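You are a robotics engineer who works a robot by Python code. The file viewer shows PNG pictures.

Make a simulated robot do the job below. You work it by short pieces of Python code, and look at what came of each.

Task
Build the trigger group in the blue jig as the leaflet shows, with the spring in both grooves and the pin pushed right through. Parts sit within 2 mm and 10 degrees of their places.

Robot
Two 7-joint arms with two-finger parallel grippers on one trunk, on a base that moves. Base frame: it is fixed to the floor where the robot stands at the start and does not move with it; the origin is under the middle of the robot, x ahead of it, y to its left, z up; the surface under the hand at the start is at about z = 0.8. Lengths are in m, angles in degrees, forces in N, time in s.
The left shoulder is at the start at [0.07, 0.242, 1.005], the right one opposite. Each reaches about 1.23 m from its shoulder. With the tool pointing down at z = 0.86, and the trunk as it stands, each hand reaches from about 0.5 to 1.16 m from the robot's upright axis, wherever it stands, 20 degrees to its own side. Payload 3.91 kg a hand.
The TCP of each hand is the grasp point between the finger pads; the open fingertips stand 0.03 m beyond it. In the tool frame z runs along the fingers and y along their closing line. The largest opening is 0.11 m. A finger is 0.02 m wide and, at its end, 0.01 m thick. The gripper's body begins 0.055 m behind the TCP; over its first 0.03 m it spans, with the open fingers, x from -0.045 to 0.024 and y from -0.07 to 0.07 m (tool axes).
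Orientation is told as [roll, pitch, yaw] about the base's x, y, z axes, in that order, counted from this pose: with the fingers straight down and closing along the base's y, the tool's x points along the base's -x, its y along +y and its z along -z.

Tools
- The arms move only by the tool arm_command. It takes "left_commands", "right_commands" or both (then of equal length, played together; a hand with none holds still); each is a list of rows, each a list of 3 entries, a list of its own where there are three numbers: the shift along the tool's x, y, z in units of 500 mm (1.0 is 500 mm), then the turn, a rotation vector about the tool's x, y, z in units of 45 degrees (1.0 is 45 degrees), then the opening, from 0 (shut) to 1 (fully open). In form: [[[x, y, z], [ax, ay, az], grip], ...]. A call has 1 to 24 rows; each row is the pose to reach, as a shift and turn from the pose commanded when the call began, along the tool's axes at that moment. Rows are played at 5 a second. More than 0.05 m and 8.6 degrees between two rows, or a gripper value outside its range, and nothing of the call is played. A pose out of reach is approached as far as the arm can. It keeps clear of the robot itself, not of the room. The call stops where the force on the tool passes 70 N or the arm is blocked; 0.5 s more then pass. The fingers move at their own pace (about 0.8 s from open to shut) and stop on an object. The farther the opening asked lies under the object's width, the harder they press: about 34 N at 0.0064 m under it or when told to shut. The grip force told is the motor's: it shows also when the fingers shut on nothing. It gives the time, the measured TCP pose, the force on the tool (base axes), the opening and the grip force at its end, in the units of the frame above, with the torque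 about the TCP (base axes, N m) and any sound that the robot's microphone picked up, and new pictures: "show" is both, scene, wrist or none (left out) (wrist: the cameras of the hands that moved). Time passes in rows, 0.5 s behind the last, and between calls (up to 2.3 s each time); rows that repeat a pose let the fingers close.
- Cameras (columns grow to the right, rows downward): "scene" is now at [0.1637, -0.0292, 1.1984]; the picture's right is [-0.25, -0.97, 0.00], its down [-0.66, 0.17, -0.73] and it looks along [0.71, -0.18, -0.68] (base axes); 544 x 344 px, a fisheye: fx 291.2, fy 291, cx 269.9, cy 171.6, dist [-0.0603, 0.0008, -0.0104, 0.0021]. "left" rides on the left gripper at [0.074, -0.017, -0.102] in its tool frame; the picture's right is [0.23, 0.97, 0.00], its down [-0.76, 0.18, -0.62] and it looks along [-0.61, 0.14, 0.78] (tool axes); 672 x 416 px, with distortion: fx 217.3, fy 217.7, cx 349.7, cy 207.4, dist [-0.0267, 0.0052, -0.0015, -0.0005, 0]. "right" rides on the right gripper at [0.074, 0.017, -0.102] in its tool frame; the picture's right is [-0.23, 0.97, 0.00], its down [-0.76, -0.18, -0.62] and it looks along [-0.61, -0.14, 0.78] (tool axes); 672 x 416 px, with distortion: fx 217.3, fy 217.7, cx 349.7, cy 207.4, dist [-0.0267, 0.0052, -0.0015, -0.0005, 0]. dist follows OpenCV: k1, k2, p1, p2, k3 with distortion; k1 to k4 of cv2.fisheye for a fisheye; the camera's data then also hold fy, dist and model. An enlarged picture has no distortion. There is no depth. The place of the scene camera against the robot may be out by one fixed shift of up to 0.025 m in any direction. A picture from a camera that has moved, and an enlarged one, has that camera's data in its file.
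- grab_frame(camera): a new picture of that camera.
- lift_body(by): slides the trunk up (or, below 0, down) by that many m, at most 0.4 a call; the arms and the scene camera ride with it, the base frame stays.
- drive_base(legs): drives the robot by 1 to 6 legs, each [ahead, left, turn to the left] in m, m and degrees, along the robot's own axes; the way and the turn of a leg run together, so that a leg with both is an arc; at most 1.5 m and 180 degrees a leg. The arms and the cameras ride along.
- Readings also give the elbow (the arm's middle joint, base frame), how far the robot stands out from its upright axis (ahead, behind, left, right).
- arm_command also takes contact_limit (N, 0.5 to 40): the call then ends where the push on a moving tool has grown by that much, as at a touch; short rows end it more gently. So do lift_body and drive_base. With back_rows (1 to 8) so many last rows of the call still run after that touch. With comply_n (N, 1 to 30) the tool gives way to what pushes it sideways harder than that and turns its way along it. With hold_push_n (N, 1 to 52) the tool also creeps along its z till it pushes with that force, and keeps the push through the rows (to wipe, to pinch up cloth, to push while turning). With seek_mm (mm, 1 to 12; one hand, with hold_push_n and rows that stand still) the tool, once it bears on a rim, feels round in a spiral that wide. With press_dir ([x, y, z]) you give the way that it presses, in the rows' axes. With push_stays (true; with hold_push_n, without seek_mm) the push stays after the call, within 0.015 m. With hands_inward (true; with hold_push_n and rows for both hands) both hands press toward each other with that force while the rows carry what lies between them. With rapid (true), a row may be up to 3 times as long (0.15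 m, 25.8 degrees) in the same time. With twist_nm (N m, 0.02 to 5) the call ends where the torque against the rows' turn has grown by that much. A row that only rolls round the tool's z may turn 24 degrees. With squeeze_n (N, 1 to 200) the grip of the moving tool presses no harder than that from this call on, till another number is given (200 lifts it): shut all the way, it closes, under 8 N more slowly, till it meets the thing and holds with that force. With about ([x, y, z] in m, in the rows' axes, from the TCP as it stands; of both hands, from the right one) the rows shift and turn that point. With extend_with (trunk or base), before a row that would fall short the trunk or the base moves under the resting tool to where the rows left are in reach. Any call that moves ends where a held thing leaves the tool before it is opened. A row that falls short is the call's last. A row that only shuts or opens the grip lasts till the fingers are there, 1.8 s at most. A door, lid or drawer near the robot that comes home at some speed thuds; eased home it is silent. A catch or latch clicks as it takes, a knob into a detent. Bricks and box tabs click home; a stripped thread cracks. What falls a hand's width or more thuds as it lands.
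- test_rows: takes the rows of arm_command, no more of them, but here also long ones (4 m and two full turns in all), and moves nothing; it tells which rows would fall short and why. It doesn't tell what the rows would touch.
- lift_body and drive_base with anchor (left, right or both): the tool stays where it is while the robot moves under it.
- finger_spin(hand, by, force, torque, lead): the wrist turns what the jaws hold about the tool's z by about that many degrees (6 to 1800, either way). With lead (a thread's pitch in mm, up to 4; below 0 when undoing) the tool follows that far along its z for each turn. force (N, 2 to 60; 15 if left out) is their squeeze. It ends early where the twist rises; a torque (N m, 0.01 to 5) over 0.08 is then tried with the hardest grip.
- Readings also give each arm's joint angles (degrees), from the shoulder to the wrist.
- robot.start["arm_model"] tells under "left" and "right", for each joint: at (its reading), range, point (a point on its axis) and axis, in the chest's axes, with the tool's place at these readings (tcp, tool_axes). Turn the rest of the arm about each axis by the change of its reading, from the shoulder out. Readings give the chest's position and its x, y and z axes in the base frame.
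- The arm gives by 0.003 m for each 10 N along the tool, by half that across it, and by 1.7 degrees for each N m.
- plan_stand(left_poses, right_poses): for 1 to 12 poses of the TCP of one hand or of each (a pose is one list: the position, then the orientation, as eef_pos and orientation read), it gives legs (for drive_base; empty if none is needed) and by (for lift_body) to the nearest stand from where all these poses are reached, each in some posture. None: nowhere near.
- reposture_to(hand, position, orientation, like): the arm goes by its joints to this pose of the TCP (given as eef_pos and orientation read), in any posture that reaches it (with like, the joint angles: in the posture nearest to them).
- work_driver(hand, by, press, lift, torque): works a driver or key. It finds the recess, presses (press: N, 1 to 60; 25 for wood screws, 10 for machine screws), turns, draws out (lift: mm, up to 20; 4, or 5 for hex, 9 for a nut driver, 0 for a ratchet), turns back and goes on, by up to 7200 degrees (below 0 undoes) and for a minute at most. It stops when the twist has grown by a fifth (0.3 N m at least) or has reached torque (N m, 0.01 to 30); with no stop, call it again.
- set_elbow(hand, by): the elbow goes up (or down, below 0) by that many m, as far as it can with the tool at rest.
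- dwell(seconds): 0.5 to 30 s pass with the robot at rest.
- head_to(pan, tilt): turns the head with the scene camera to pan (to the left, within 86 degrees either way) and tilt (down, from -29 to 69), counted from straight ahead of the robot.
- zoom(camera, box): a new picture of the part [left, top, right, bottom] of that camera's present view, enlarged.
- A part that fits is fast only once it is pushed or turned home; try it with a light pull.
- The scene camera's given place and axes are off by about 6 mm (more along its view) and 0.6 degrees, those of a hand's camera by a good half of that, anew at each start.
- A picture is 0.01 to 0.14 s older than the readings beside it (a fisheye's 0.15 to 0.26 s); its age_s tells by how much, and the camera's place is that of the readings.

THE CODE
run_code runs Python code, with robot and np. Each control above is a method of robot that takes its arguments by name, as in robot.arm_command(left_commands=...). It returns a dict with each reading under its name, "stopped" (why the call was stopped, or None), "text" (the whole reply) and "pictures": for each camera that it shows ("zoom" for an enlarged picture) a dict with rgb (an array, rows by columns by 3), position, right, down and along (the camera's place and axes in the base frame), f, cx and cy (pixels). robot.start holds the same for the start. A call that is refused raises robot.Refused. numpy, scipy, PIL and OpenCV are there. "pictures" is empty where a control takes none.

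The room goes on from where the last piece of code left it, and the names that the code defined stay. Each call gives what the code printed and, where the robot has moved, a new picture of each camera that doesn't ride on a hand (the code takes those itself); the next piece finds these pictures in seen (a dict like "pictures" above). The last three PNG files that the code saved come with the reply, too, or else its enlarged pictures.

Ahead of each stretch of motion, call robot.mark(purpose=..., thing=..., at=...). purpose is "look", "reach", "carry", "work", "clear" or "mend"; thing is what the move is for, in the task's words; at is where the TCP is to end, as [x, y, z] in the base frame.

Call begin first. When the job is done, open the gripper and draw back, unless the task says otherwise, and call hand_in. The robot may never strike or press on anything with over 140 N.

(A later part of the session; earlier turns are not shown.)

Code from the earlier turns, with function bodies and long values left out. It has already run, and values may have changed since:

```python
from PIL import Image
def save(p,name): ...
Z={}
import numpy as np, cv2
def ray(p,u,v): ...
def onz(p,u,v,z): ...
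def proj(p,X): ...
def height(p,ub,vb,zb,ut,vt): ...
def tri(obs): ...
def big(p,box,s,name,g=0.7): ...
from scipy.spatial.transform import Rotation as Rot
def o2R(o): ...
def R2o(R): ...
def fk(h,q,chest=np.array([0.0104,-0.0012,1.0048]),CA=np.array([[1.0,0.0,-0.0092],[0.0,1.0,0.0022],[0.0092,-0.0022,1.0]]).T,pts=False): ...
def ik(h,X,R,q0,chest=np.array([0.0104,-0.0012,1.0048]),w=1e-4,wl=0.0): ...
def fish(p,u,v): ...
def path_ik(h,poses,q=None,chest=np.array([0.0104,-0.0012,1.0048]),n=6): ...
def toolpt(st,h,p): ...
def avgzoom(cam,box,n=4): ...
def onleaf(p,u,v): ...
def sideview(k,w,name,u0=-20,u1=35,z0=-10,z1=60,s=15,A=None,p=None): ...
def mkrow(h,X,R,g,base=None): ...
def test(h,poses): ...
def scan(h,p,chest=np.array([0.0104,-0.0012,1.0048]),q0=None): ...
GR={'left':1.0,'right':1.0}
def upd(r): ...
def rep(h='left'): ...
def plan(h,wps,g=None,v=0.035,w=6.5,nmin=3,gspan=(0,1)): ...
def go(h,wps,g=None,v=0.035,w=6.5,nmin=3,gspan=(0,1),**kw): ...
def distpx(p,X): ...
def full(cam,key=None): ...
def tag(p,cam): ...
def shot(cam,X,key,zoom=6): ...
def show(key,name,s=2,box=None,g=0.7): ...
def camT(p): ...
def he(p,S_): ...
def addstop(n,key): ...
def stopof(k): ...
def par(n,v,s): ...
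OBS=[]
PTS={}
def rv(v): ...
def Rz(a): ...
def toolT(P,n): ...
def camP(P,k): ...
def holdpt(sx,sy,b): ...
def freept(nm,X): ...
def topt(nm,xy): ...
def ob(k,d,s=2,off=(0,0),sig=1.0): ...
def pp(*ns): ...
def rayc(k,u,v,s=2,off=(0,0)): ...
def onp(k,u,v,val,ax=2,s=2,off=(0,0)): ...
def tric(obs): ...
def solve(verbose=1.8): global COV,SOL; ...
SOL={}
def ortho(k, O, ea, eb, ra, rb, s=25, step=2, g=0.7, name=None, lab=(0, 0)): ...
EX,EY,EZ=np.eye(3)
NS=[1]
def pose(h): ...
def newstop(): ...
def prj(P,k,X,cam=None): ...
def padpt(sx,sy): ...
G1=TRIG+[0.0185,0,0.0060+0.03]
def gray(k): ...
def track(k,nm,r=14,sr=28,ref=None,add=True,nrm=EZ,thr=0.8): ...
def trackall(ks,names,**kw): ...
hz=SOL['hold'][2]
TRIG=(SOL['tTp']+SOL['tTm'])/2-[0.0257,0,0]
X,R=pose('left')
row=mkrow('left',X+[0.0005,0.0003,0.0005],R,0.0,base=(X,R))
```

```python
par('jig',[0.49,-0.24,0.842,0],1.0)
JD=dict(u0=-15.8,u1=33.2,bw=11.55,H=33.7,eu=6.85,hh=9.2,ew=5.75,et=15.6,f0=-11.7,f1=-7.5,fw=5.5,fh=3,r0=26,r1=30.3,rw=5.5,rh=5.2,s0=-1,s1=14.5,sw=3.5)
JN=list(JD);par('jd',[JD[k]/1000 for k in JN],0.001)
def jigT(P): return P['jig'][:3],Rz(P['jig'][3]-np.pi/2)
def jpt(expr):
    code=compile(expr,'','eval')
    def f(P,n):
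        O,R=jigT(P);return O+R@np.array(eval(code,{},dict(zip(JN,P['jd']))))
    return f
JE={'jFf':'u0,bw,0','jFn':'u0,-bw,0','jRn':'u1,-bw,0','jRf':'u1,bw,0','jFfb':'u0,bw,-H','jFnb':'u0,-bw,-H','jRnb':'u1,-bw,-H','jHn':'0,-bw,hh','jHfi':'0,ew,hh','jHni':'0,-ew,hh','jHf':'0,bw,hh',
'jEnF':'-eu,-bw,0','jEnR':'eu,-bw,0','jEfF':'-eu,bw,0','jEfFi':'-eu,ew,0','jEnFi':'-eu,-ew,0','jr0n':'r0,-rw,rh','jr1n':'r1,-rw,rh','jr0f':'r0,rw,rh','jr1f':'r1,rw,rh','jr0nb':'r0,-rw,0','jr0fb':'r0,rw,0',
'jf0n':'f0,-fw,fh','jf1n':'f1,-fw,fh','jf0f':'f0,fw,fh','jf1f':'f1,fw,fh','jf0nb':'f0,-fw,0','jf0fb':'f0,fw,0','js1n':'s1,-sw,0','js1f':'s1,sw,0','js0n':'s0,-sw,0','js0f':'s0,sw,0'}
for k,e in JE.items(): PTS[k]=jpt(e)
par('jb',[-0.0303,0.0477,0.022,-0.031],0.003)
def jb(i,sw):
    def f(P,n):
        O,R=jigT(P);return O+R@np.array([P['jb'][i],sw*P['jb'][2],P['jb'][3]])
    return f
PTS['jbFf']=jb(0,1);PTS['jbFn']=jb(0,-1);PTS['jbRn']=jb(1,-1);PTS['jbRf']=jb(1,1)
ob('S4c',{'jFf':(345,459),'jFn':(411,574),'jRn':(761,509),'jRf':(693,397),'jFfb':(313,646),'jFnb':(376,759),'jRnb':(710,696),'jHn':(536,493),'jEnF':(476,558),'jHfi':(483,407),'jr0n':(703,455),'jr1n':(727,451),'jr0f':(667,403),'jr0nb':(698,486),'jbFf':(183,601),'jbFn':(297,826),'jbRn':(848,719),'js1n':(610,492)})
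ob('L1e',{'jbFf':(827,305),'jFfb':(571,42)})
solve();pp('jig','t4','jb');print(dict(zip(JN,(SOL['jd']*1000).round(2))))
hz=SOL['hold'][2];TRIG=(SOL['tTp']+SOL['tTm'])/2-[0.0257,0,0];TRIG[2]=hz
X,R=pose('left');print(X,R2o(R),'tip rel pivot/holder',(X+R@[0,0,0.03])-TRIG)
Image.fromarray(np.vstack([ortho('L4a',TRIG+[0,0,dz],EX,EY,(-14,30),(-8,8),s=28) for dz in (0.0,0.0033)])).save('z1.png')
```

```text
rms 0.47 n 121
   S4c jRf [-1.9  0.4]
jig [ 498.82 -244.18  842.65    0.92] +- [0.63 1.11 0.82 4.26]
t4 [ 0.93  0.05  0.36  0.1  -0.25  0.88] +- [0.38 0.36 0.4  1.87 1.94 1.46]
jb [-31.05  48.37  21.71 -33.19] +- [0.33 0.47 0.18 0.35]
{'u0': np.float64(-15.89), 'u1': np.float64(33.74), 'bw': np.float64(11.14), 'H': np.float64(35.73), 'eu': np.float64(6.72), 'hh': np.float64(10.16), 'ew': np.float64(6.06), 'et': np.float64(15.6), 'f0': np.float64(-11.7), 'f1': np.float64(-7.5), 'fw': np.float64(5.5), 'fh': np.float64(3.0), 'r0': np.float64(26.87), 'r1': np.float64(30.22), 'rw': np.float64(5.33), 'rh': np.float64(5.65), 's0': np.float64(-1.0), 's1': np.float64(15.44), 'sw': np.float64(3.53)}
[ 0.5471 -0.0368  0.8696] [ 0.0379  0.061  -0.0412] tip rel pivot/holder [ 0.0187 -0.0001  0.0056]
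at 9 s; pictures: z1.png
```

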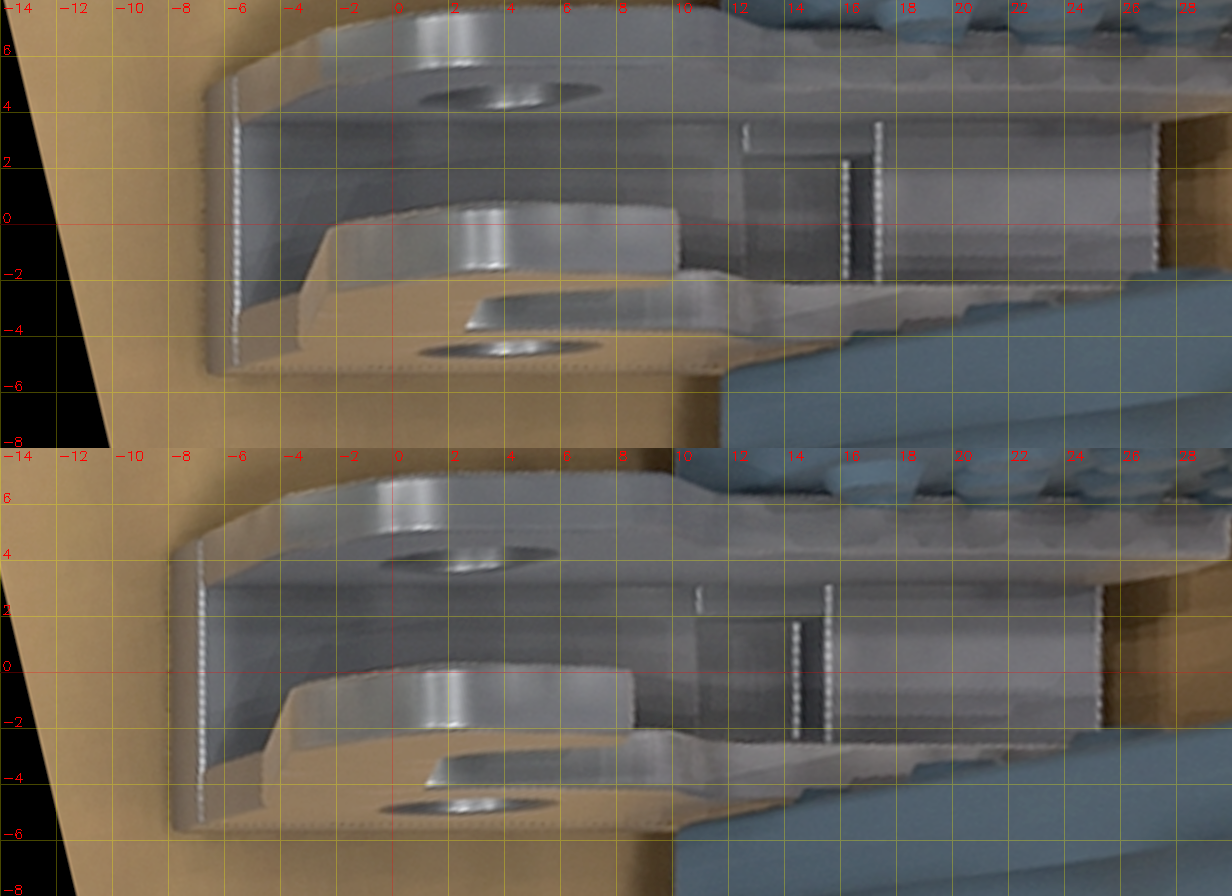

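```python
X,R=pose('left');O,RJ=jigT(SOL)
P1=O+RJ@[0.0185,0,0.0356]
robot.mark(purpose='carry',thing='trigger',at=list(P1))
wps=[(X+[0,0,0.036],R),(X+[-0.006,-0.03,0.064],[0,0,-14]),(P1+[0.004,0.03,0.06],[0,0,-78]),(P1+[0,0,0.050],[0,0,-90])]
rows,_=plan('left',wps,v=0.016,w=7);print(len(rows))
rows,_=plan('left',wps,v=0.019,w=7);print(len(rows))
go('left',wps,v=0.019,w=7)
n=newstop();print('target',P1+[0,0,0.05])
Xp=P1+[0,0.0185,0.05-0.0356]
shot('left',Xp,'L5a');shot('left',O+[0,0.005,0],'L5b');shot('scene',O+[0,-0.01,0.03],'S5a');shot('scene',[0.505,-0.25,0.835],'S5c')
show('L5a','z1.png');show('L5b','z2.png');show('S5a','z3.png')
```

```text
21
19
t 13.4 stop None pos [0.4982, -0.2624, 0.9298] ori [0.1, 0.1, -90.2] F [0.3, -0.7, -0.1] T [-0.01, -0.02, -0.05] w 0.0096 gf 18.9 q [95.6, 2.0, -81.3, 109.3, 97.7, -96.5, 18.0]
  | left joints allow a turn about the tool's z of: [190.0, -190.0]
stop 5 cam-derived [ 0.4984 -0.2609  0.9293] [  0.02   0.29 -89.94] reading [0.4982, -0.2624, 0.9298] [0.1, 0.1, -90.2]
target [ 0.4988 -0.2627  0.9283]
at 13 s; pictures: scene, z1.png, z2.png, z3.png
```

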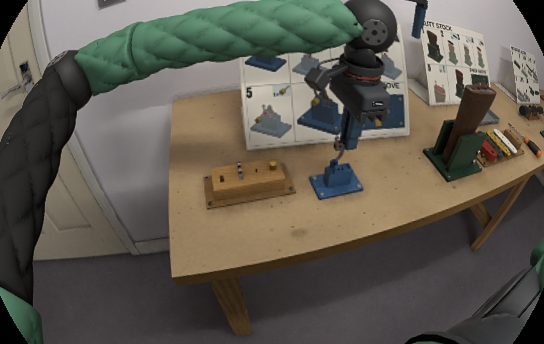

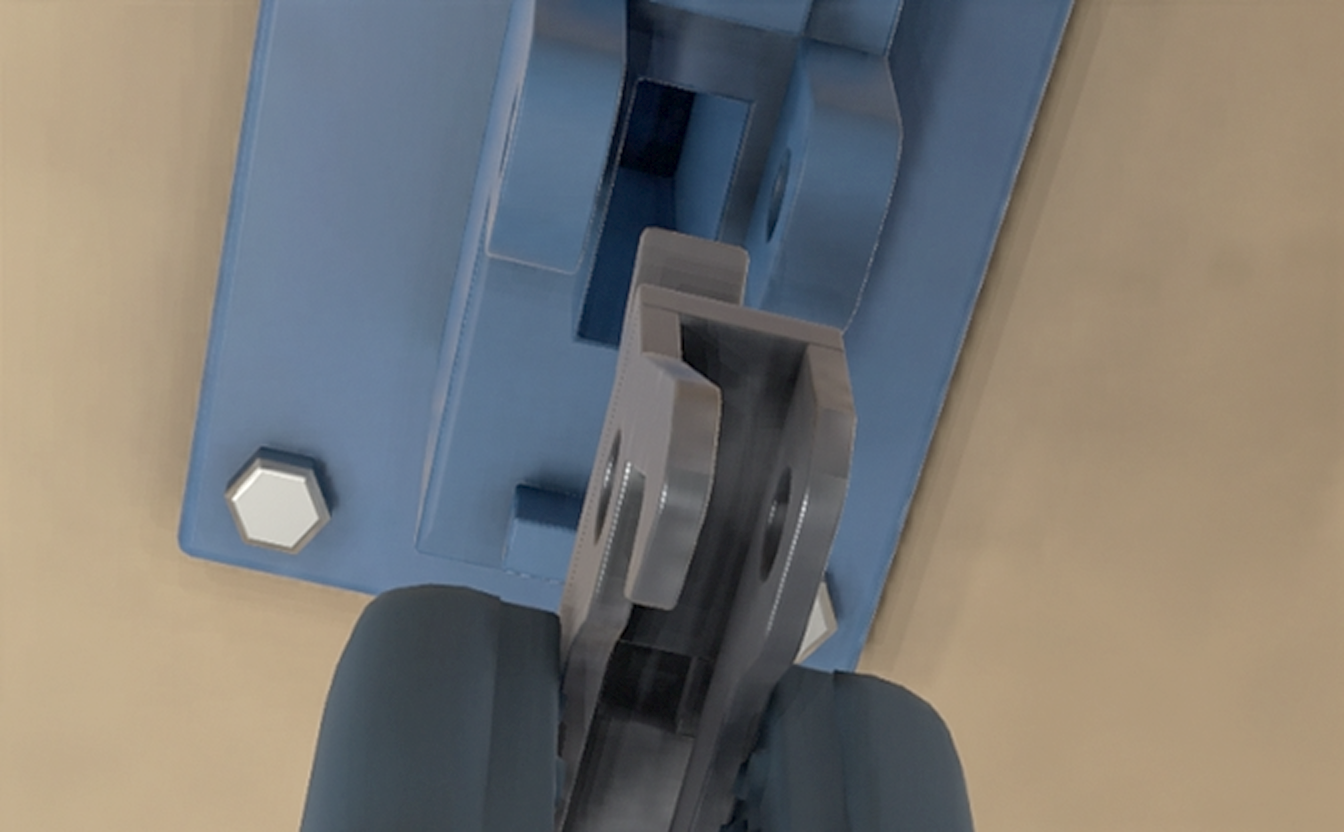

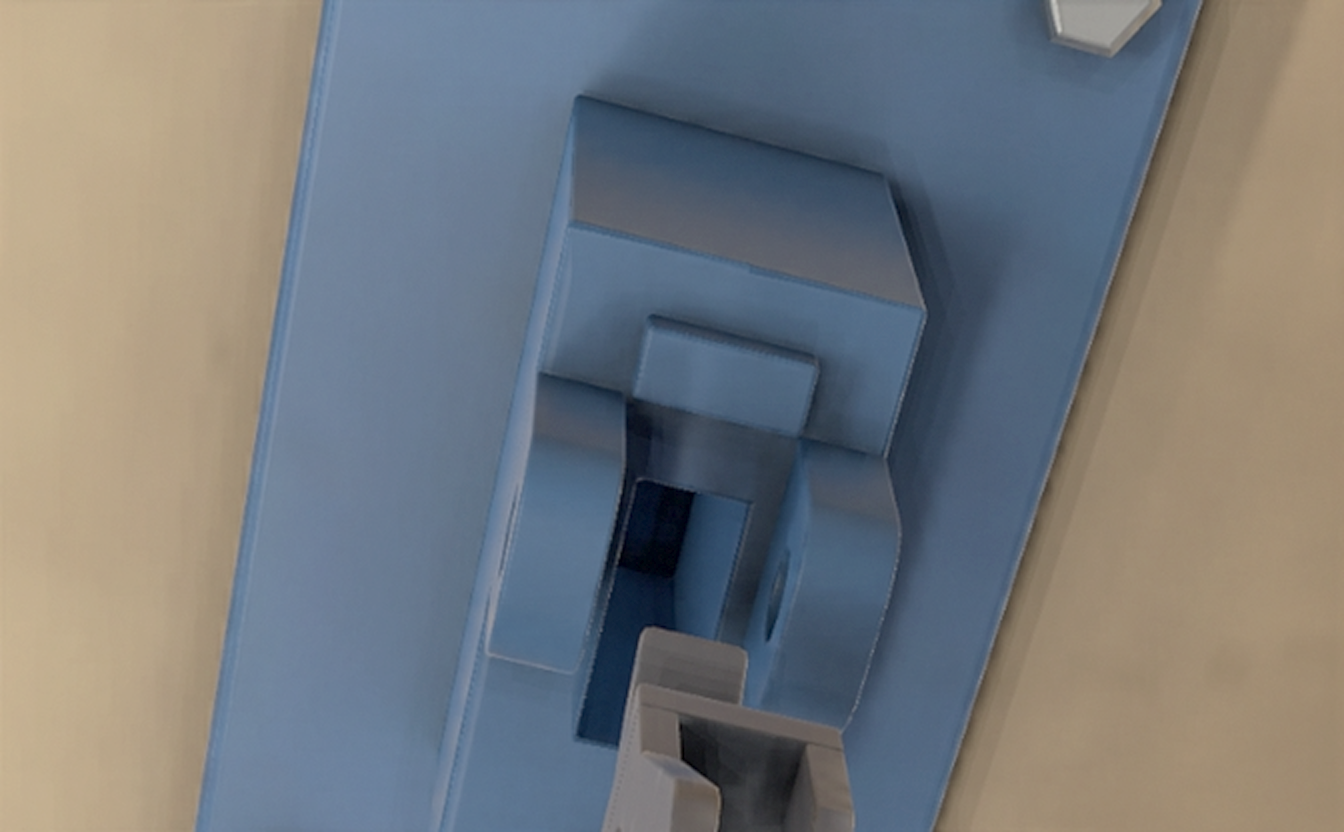

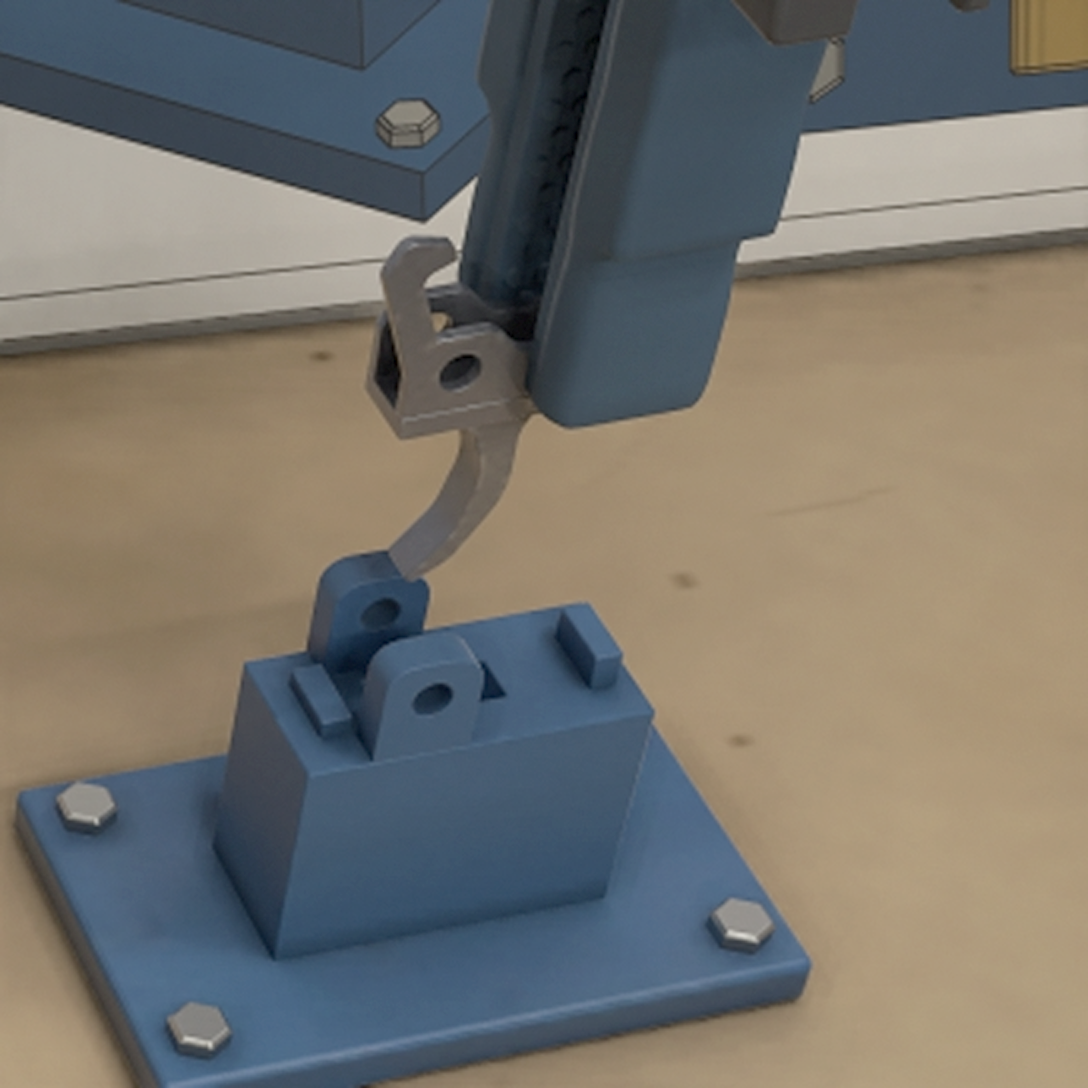

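```python
shot('left',O+RJ@[-0.031,0,-0.033],'L5c')
par('tg',[0.0185,0,0.0356,0,0,0],[0.001,0.0003,0.001,0.01,0.03,0.005])
par('td',[0.00685,0.00525,0.0092,0.00315],[0.0002,0.0002,0.0005,0.0002])
RPT=np.array([[-1,0,0],[0,1,0],[0,0,-1.]]) # part axes (u,w,z) in tool axes
def heldT(P,n,key):
    X,R=toolT(P,n);return X+R@P[key][:3],R@RPT@rv(P[key][3:])
def tpt(expr):
    code=compile(expr,'','eval')
    def f(P,n):
        O,R=heldT(P,n,'tg');return O+R@np.array(eval(code,{},dict(zip(['fu','tw','th','ti'],P['td']),P=P)))
    return f
par('tb',[0,0.003,-0.026],0.01)
for k,e in {'gFn':'-fu,-tw,0','gFf':'-fu,tw,0','gHn':'0,-tw,th','gHfi':'0,ti,th','gBn':'P["tb"][0],-P["tb"][1],P["tb"][2]','gBf':'P["tb"][0],P["tb"][1],P["tb"][2]'}.items(): PTS[k]=tpt(e)
ob('L4a',{'gFn':(680,80),'gFf':(877,124),'gHn':(647,282),'gHfi':(815,318)})
ob('L5a',{'gFn':(642,283),'gFf':(841,329),'gHn':(608,485),'gHfi':(776,524),'gBn':(646,225),'gBf':(749,249),'jRn':(417,549),'jbRn':(276,506),'jr0nb':(517,484),'jr1n':(504,569),'js0n':(639,80),'js0f':(753,103),'js1n':(576,340)})
ob('L5b',{'jFnb':(580,94),'jFfb':(885,174),'jFn':(571,221),'jFf':(925,307),'jf0nb':(651,314),'jf0fb':(817,355),'jEnF':(539,373),'jEfF':(887,456),'jEfFi':(803,438),'jHfi':(778,595),'jf1n':(633,397),'jf1f':(801,436)})
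ob('S5a',{'jFf':(245,662),'jFn':(309,776),'jRn':(654,714),'jRf':(587,602),'jFfb':(214,848),'jFnb':(276,959),'jRnb':(605,896),'jHn':(433,697),'jHfi':(380,611),'jEnF':(372,760),'jbFf':(86,803),'jbFn':(198,1025),'jbRn':(741,919),'js1n':(506,696),'gFn':(401,439),'gHn':(460,371),'gBn':(411,581)})
solve();pp('jig','t5','jb','tg','td','tb','het','her');print({k:float(v) for k,v in zip(JN,(SOL['jd']*1000).round(2))})
def relpart(key,n=None):
    n=n or NS[0];O,RJ=jigT(SOL);Op,Rp=heldT(SOL,n,key);d=RJ.T@(Op-O)*1000;a=Rot.from_matrix(RJ.T@Rp).as_rotvec(degrees=True);print(key,'in jig frame mm',d.round(2),'deg',a.round(2));return d,a
relpart('tg')
show('L5c','z1.png')
Op,Rp=heldT(SOL,5,'tg')
ortho('S5a',Op+Rp@[0,-0.003,0],Rp[:,0],Rp[:,2],(-16,30),(-30,32),s=16,name='z2.png');
```

```text
rms 0.59 n 167
   S4c jRf [-2.8  0.2]
   L5b jFf [0.6 2.2]
   S5a jRf [-2.8  0.2]
   S5a gHn [2.4 0.1]
jig [ 498.79 -243.44  842.84    0.79] +- [0.45 0.61 0.65 2.4 ]
t5 [ 0.37 -0.49 -1.25 -2.2  -0.28 -0.49] +- [0.45 0.59 0.5  1.86 1.73 1.81]
jb [-30.94  48.47  21.87 -32.99] +- [0.2  0.28 0.12 0.24]
tg [ 18.87  -0.15  34.73   1.18 -21.96  -0.29] +- [ 0.29  0.09  0.59  3.77 20.66  4.  ]
td [6.73 5.07 9.17 3.22] +- [0.16 0.05 0.28 0.09]
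tb [ -0.71   3.06 -26.73] +- [0.71 0.08 0.51]
het [ 3.54 -1.37 -1.2 ] +- [0.39 0.29 0.51]
her [ 8.69 -6.6  -2.29] +- [1.61 2.3  1.35]
{'u0': -15.78, 'u1': 33.66, 'bw': 11.26, 'H': 35.5, 'eu': 6.75, 'hh': 10.27, 'ew': 5.79, 'et': 15.6, 'f0': -11.73, 'f1': -7.56, 'fw': 5.36, 'fh': 2.94, 'r0': 27.01, 'r1': 30.7, 'rw': 5.35, 'rh': 5.62, 's0': -1.93, 's1': 15.81, 'sw': 3.71}
tg in jig frame mm [-1.05 -0.14 50.57] deg [ 0.1  -1.09 -0.03]
at 13 s; pictures: z1.png, z2.png
```

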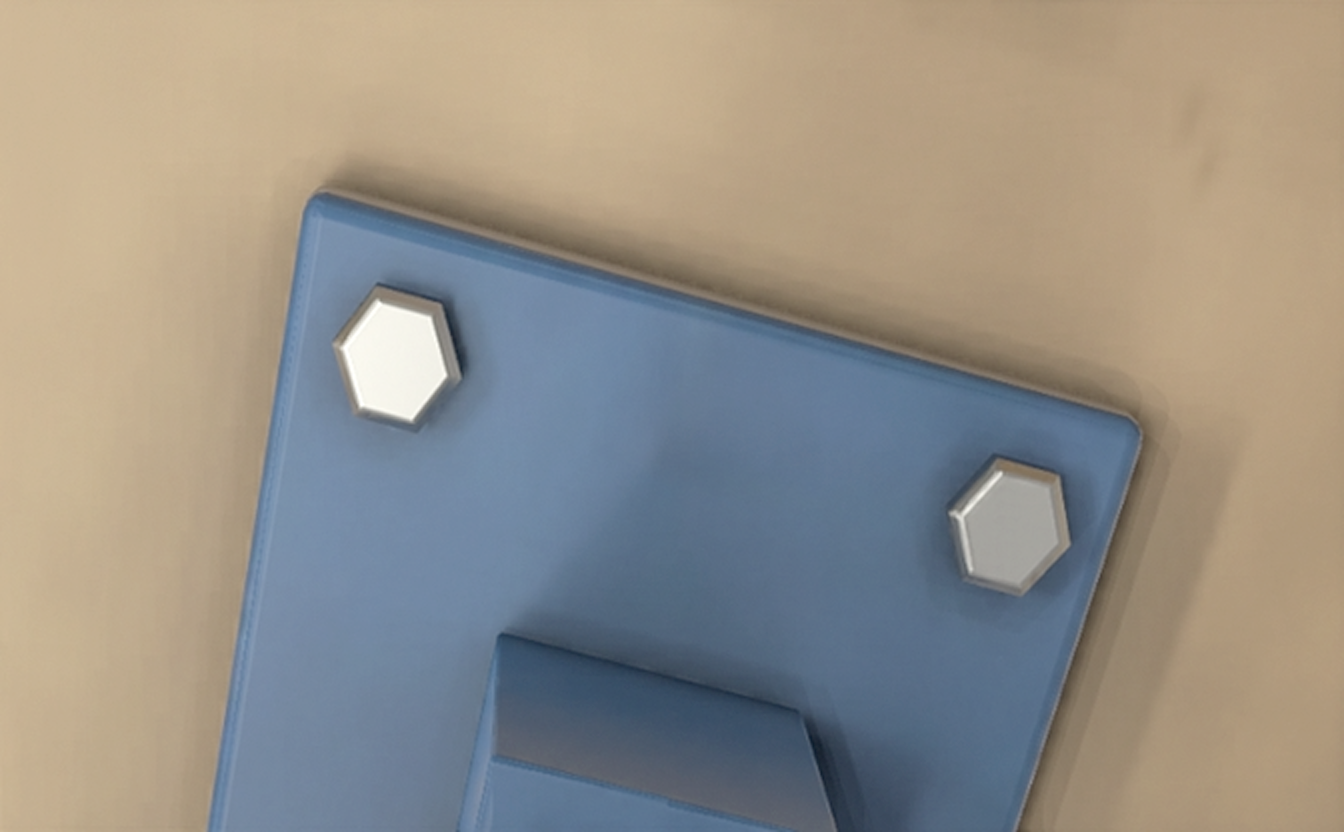

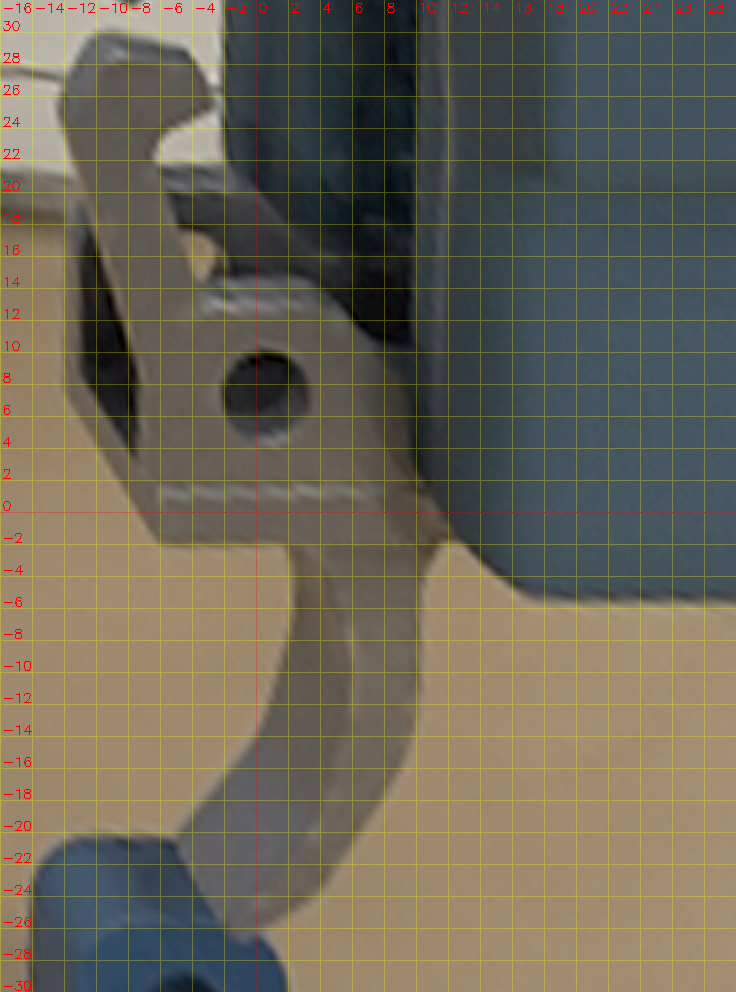

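```python
ob('L5c',{'jbFn':(395,360),'jbFf':(1012,527)})
solve(2.5);d,a=relpart('tg')
def goal(key,uwz,fixrot=(1,0,1),pitch=0):
    # tool pose that puts the held part's origin at uwz (mm) in the jig frame
    n=NS[0];X,R=toolT(SOL,n);O,RJ=jigT(SOL);Op,Rp=heldT(SOL,n,key)
    a=Rot.from_matrix(RJ.T@Rp).as_rotvec()*np.array(fixrot);dR=RJ@rv(-a+np.radians([0,pitch,0]))@RJ.T
    return O+RJ@np.array(uwz)/1000+dR@(X-Op),dR@R
go('left',[goal('tg',[0.4,0,29],fixrot=(0,0,0))],v=0.008)
n=newstop();O,RJ=jigT(SOL)
def jshots(n,z=0.0):
    O,RJ=jigT(SOL)
    shot('left',O+RJ@[0.006,0,z+0.004],'L%da'%n);shot('left',O+RJ@[-0.031,0,-0.02],'L%dc'%n);shot('scene',O+RJ@[0.008,0,0.0],'S%da'%n)
JALL=list(JE)+['jbFf','jbFn','jbRn','jbRf']
jshots(n,0.012)
trackall(['L6a','L6c','S6a'],JALL,thr=0.93,sr=20)
show('L6a','z1.png');show('S6a','z2.png')
```

```text
rms 0.59 n 169
   S4c jRf [-2.9  0.1]
   S5a jRf [-2.9  0.2]
tg in jig frame mm [-1.05 -0.18 50.58] deg [ 0.14 -1.09 -0.09]
t 14.5 stop None pos [0.4987, -0.2632, 0.9075] ori [0.1, 0.0, -90.1] F [-0.9, 1.1, 0.0] T [0.03, 0.03, -0.02] w 0.0096 gf 18.6 q [94.3, 2.0, -82.7, 109.6, 96.0, -95.5, 18.2]
  | left joints allow a turn about the tool's z of: [190.0, -190.0]
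stop 6 cam-derived [ 0.4993 -0.2621  0.9069] [  0.11   0.3  -90.03] reading [0.4987, -0.2632, 0.9075] [0.1, 0.0, -90.1]
L6a jHfi shift [  5.6 -17.6] ncc 0.95 L5b
L6a jEnF shift [  6.1 -13.3] ncc 0.98 L5b
L6a jEfF shift [  7.5 -14. ] ncc 0.94 L5b
L6a jEfFi shift [  7.  -12.4] ncc 0.98 L5b
L6a jf1n shift [  5.6 -13.1] ncc 0.99 L5b
L6a jf1f shift [  6.3 -14.3] ncc 0.98 L5b
L6a jf0fb shift [  6.6 -13. ] ncc 0.98 L5b
L6a js0n shift [  6.4 -11.3] ncc 0.97 L5a
L6c jFn shift [  5.9 -13.2] ncc 0.96 L5b
L6c jFfb shift [  5.7 -11. ] ncc 0.99 L5b
L6c jFnb shift [  6.6 -11.6] ncc 0.99 L5b
S6a jFf shift [ 1.2 -0.2] ncc 0.99 S5a
S6a jFn shift [1.1 1. ] ncc 0.98 S5a
S6a jRn shift [-0.3  1.5] ncc 1.00 S5a
S6a jRf shift [ 3.2 -0.4] ncc 1.00 S5a
S6a jFfb shift [ 0.9 -0.1] ncc 0.99 S5a
S6a jFnb shift [ 1.9 -0.3] ncc 0.99 S5a
S6a jRnb shift [ 0.2 -0.3] ncc 0.98 S5a
S6a jHn shift [0.7 0. ] ncc 0.98 S5a
S6a jEnF shift [ 0.4 -1.7] ncc 0.98 S5a
S6a jr0n shift [ 0.2 -0.5] ncc 0.99 S4c
S6a jr1n shift [-0.8 -0.4] ncc 0.99 S4c
S6a jr0f shift [ 0. -0.] ncc 0.99 S4c
S6a jr0nb shift [1.  0.3] ncc 0.97 S4c
S6a js1n shift [ 0.3 -0.3] ncc 0.97 S5a
S6a jbFf shift [-0.2  0.2] ncc 0.98 S5a
S6a jbFn shift [-0.8  0.4] ncc 0.97 S5a
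S6a jbRn shift [-0.5 -0.2] ncc 0.97 S5a
at 15 s; pictures: scene, z1.png, z2.png
```

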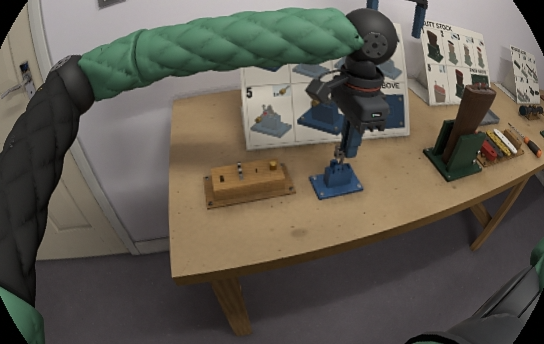

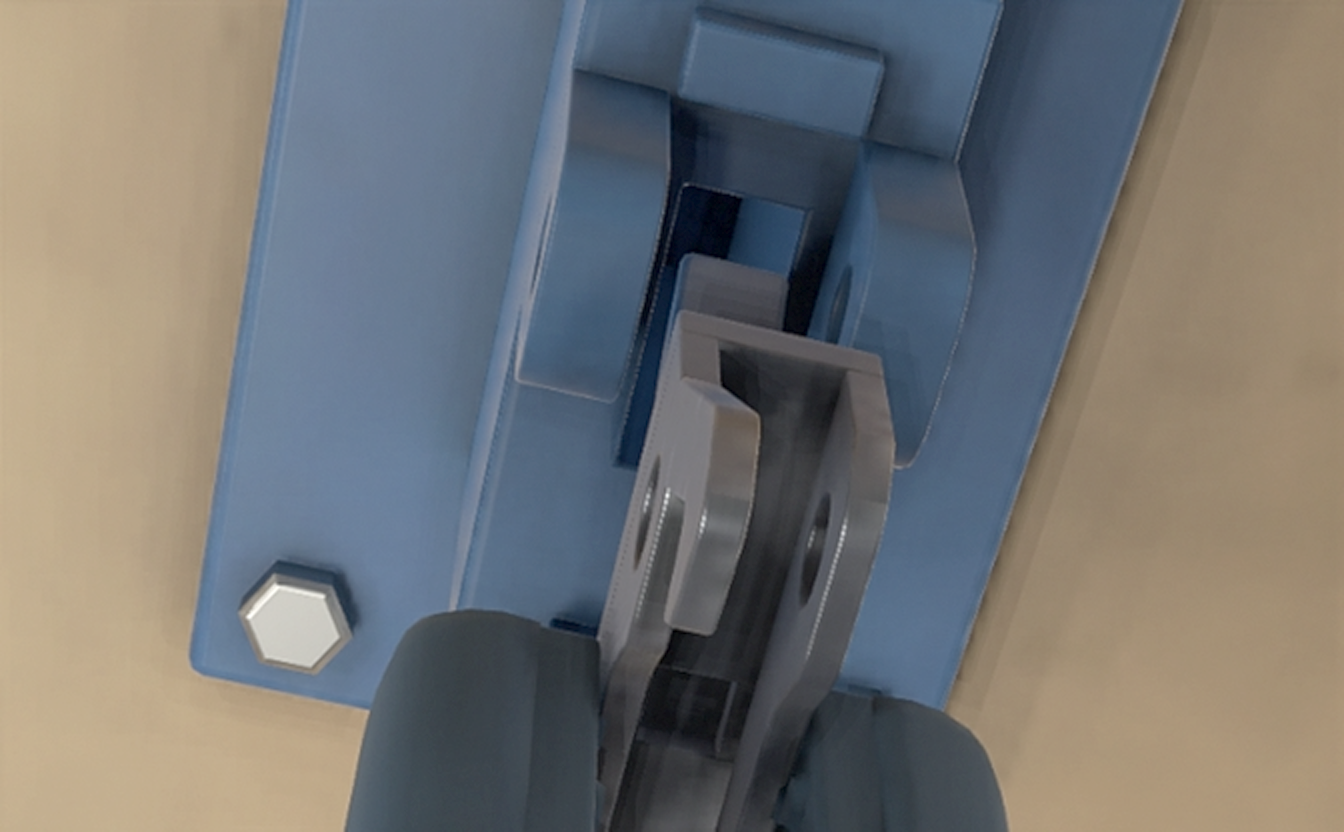

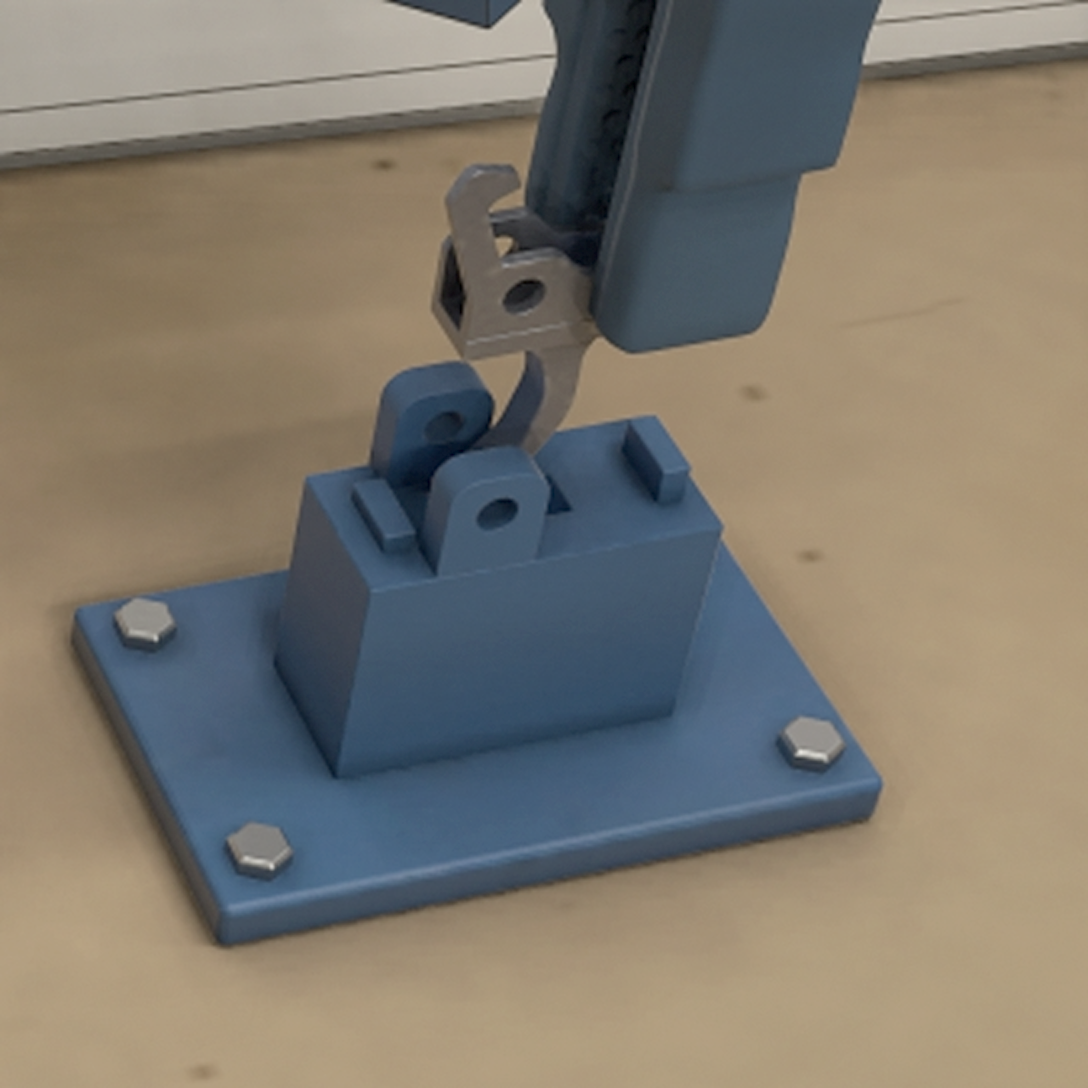

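```python
OBS[:]=[o for o in OBS if o[1]!='jRf' and not(o[0]=='L6a' and o[1]=='jHfi')]
ob('L6a',{'gFn':(681,310),'gFf':(880,356),'gHn':(647,512),'gHfi':(815,551),'gBn':(685,252),'gBf':(788,276),'jbRn':(294,624),'js1n':(615,463),'js0f':(811,209)})
ob('S6a',{'gFn':(464,360),'gHn':(523,295)})
solve(2);d,a=relpart('tg');pp('t6','tb','td','tg');print({k:float(v) for k,v in zip(JN,(SOL['jd']*1000).round(2))})
O,RJ=jigT(SOL);Op,Rp=heldT(SOL,6,'tg')
Image.fromarray(np.vstack([ortho('L6a',O+[0,0,dz],RJ[:,0],RJ[:,1],(-18,26),(-9,9),s=25) for dz in (0.0,d[2]/1000)])).save('z1.png')
Image.fromarray(np.hstack([ortho('S6a',O+RJ@[0,dw,0],RJ[:,0],EZ,(-18,36),(-4,52),s=14) for dw in (-0.0113,-0.0053)])).save('z2.png')
```

```text
rms 0.6 n 204
   S5a gHn [ 2.4 -0.6]
   L6a js0n [-0.2 -2.3]
   S6a gFn [-2.4  1.4]
tg in jig frame mm [ 0.59 -0.22 31.64] deg [ 0.25 -1.04 -0.06]
t6 [-0.31 -0.7   1.13  0.69  0.25  0.85] +- [0.39 0.46 0.43 1.69 1.69 1.68]
tb [ -0.67   3.05 -26.99] +- [0.69 0.06 0.48]
td [6.7  5.04 9.09 3.2 ] +- [0.16 0.04 0.24 0.07]
tg [ 19.1   -0.25  33.96   2.63 -23.96   0.3 ] +- [ 0.27  0.08  0.54  3.09 19.57  3.67]
{'u0': -15.74, 'u1': 33.38, 'bw': 11.27, 'H': 35.37, 'eu': 6.72, 'hh': 10.23, 'ew': 5.81, 'et': 15.6, 'f0': -11.66, 'f1': -7.43, 'fw': 5.37, 'fh': 2.66, 'r0': 26.88, 'r1': 30.48, 'rw': 5.38, 'rh': 5.62, 's0': -1.91, 's1': 15.76, 'sw': 3.74}
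at 15 s; pictures: z1.png, z2.png
```

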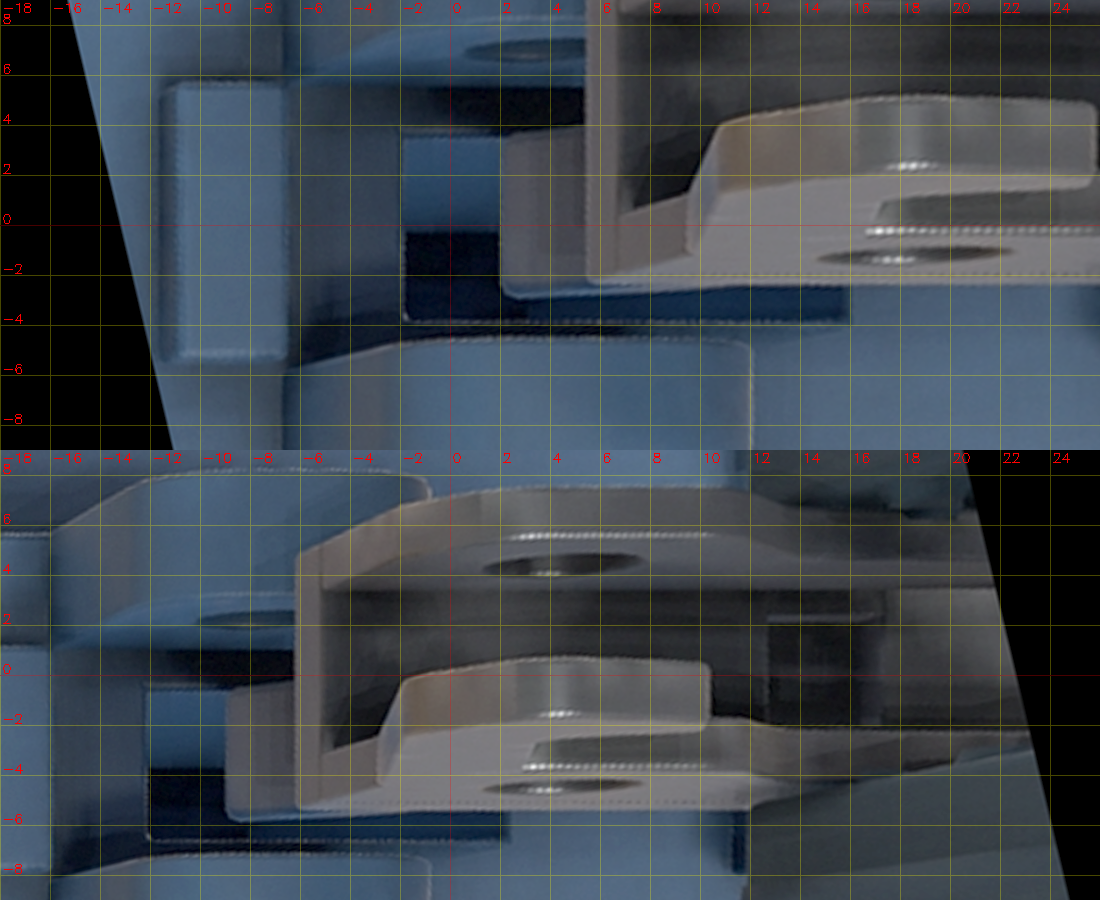

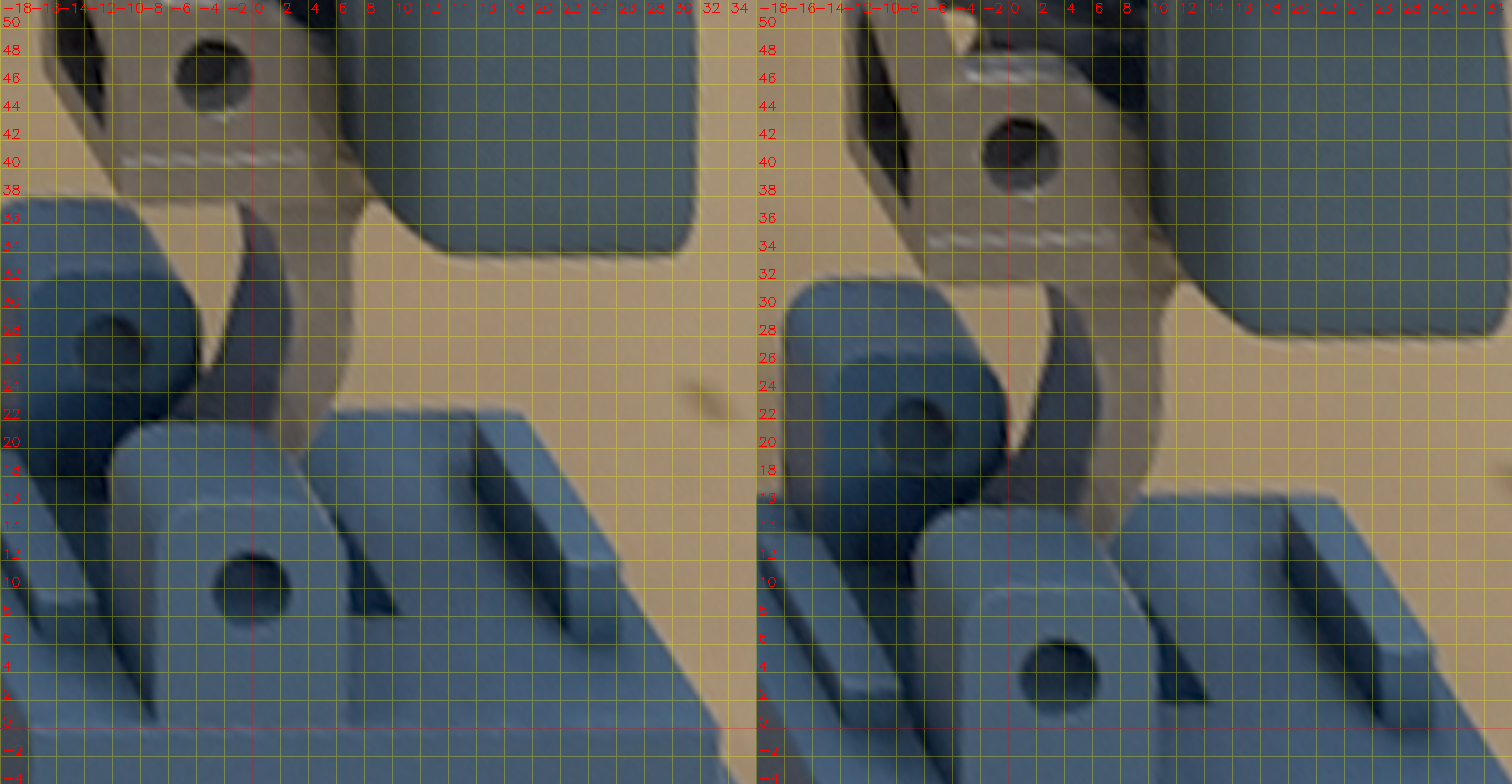

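```python
n=newstop();jshots(n,0.012)
print(Z['L6a']['position'],Z['L7a']['position'],Z['S6a']['position'],Z['S7a']['position'],Z['S5a']['position'],Z['L7a']['age_s'],Z['S7a']['age_s'])
for k,names in [('L7a',['jEnF','jf1n','jf1f','gFn','gFf']),('S7a',['jHn','jFn','gHn','gFn'])]:
    k0=k.replace('7','6')
    for nm in names:
        t=track(k,nm,ref=k0,add=False);uv0=[o[2] for o in OBS if o[0]==k0 and o[1]==nm][0]
        if t: print(k,nm,(t[0]-[Z[k]['cx'],Z[k]['cy']])-(uv0-[Z[k0]['cx'],Z[k0]['cy']]),t[2])
relpart('tg',5);relpart('tg',6)
```

```text
stop 7 cam-derived [ 0.4993 -0.2621  0.9069] [  0.11   0.3  -90.03] reading [0.4987, -0.2632, 0.9075] [0.1, 0.0, -90.1]
[ 0.4821 -0.1886  1.0092] [ 0.4821 -0.1886  1.0092] [ 0.1624 -0.0319  1.1993] [ 0.1624 -0.0319  1.1993] [ 0.1624 -0.032   1.1993] 0.12 0.235
L7a jEnF [-0.0561  4.3926] 0.98810977
L7a jf1n [-0.2905  3.8643] 0.9893943
L7a jf1f [-1.1489  3.4066] 0.9816339
L7a gFn [-0.4938  3.2259] 0.9930434
L7a gFf [-0.9862  3.1813] 0.96707326
S7a jHn [-0.0823  0.0774] 0.9904056
S7a jFn [0.0139 0.0788] 0.9851731
S7a gHn [0.1475 0.0795] 0.9881239
S7a gFn [0.0875 0.0663] 0.9940793
tg in jig frame mm [-1.14 -0.28 50.87] deg [ 0.23 -1.2  -0.08]
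tg in jig frame mm [ 0.59 -0.22 31.64] deg [ 0.25 -1.04 -0.06]
at 15 s; pictures: 101_zoom.png, 102_zoom.png, 103_zoom.png
```

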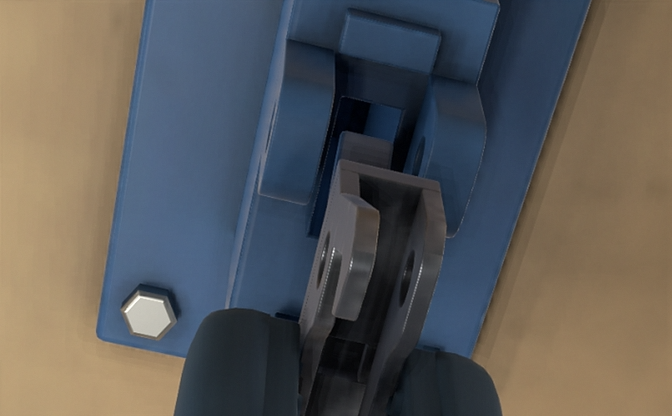

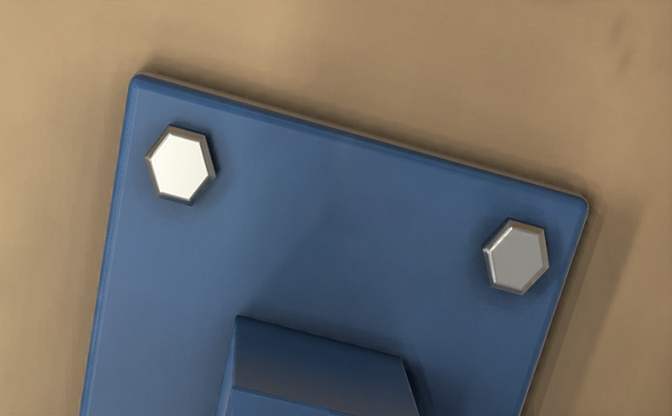

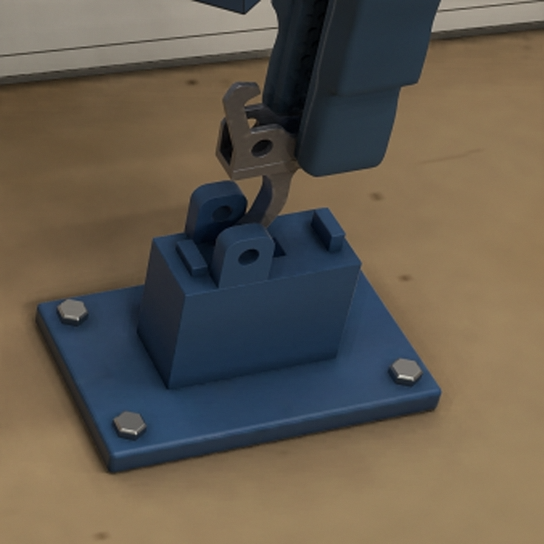

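```python
upd(robot.dwell(seconds=0.5));rep()
NS[0]=6;n=newstop();jshots(n,0.012)
for k,names in [('L7a',['jEnF','jf1n','jf1f','gFn','gFf']),('S7a',['jHn','jFn','gHn','gFn'])]:
    k0=k.replace('7','6')
    for nm in names:
        t=track(k,nm,ref=k0,add=False);uv0=[o[2] for o in OBS if o[0]==k0 and o[1]==nm][0]
        if t: print(k,nm,((t[0]-[Z[k]['cx'],Z[k]['cy']])/Z[k]['f']-(uv0-[Z[k0]['cx'],Z[k0]['cy']])/Z[k0]['f'])*Z[k]['f'],t[2])
show('S7a','z1.png')
```

```text
t 15.0 stop None pos [0.4986, -0.2634, 0.9075] ori [0.1, 0.0, -90.1] F [-0.5, -0.1, -0.3] T [-0.04, 0.02, -0.02] w 0.0096 gf 18.9 q [94.3, 2.0, -82.7, 109.6, 96.0, -95.5, 18.2]
stop 7 cam-derived [ 0.4992 -0.2623  0.9069] [  0.09   0.29 -90.03] reading [0.4986, -0.2634, 0.9075] [0.1, 0.0, -90.1]
L7a jEnF [-2.3382  4.0111] 0.99501234
L7a jf1n [-2.1927  3.8651] 0.9838074
L7a jf1f [-1.5632  3.879 ] 0.97782815
L7a gFn [-0.075  -0.2055] 0.98138726
L7a gFf [-0.1172  0.0947] 0.9670745
S7a jHn [-0.0809  0.0832] 0.99010277
S7a jFn [-0.0428  0.0292] 0.9823295
S7a gHn [-3.239   8.2044] 0.97792286
at 15 s; pictures: scene, z1.png
```

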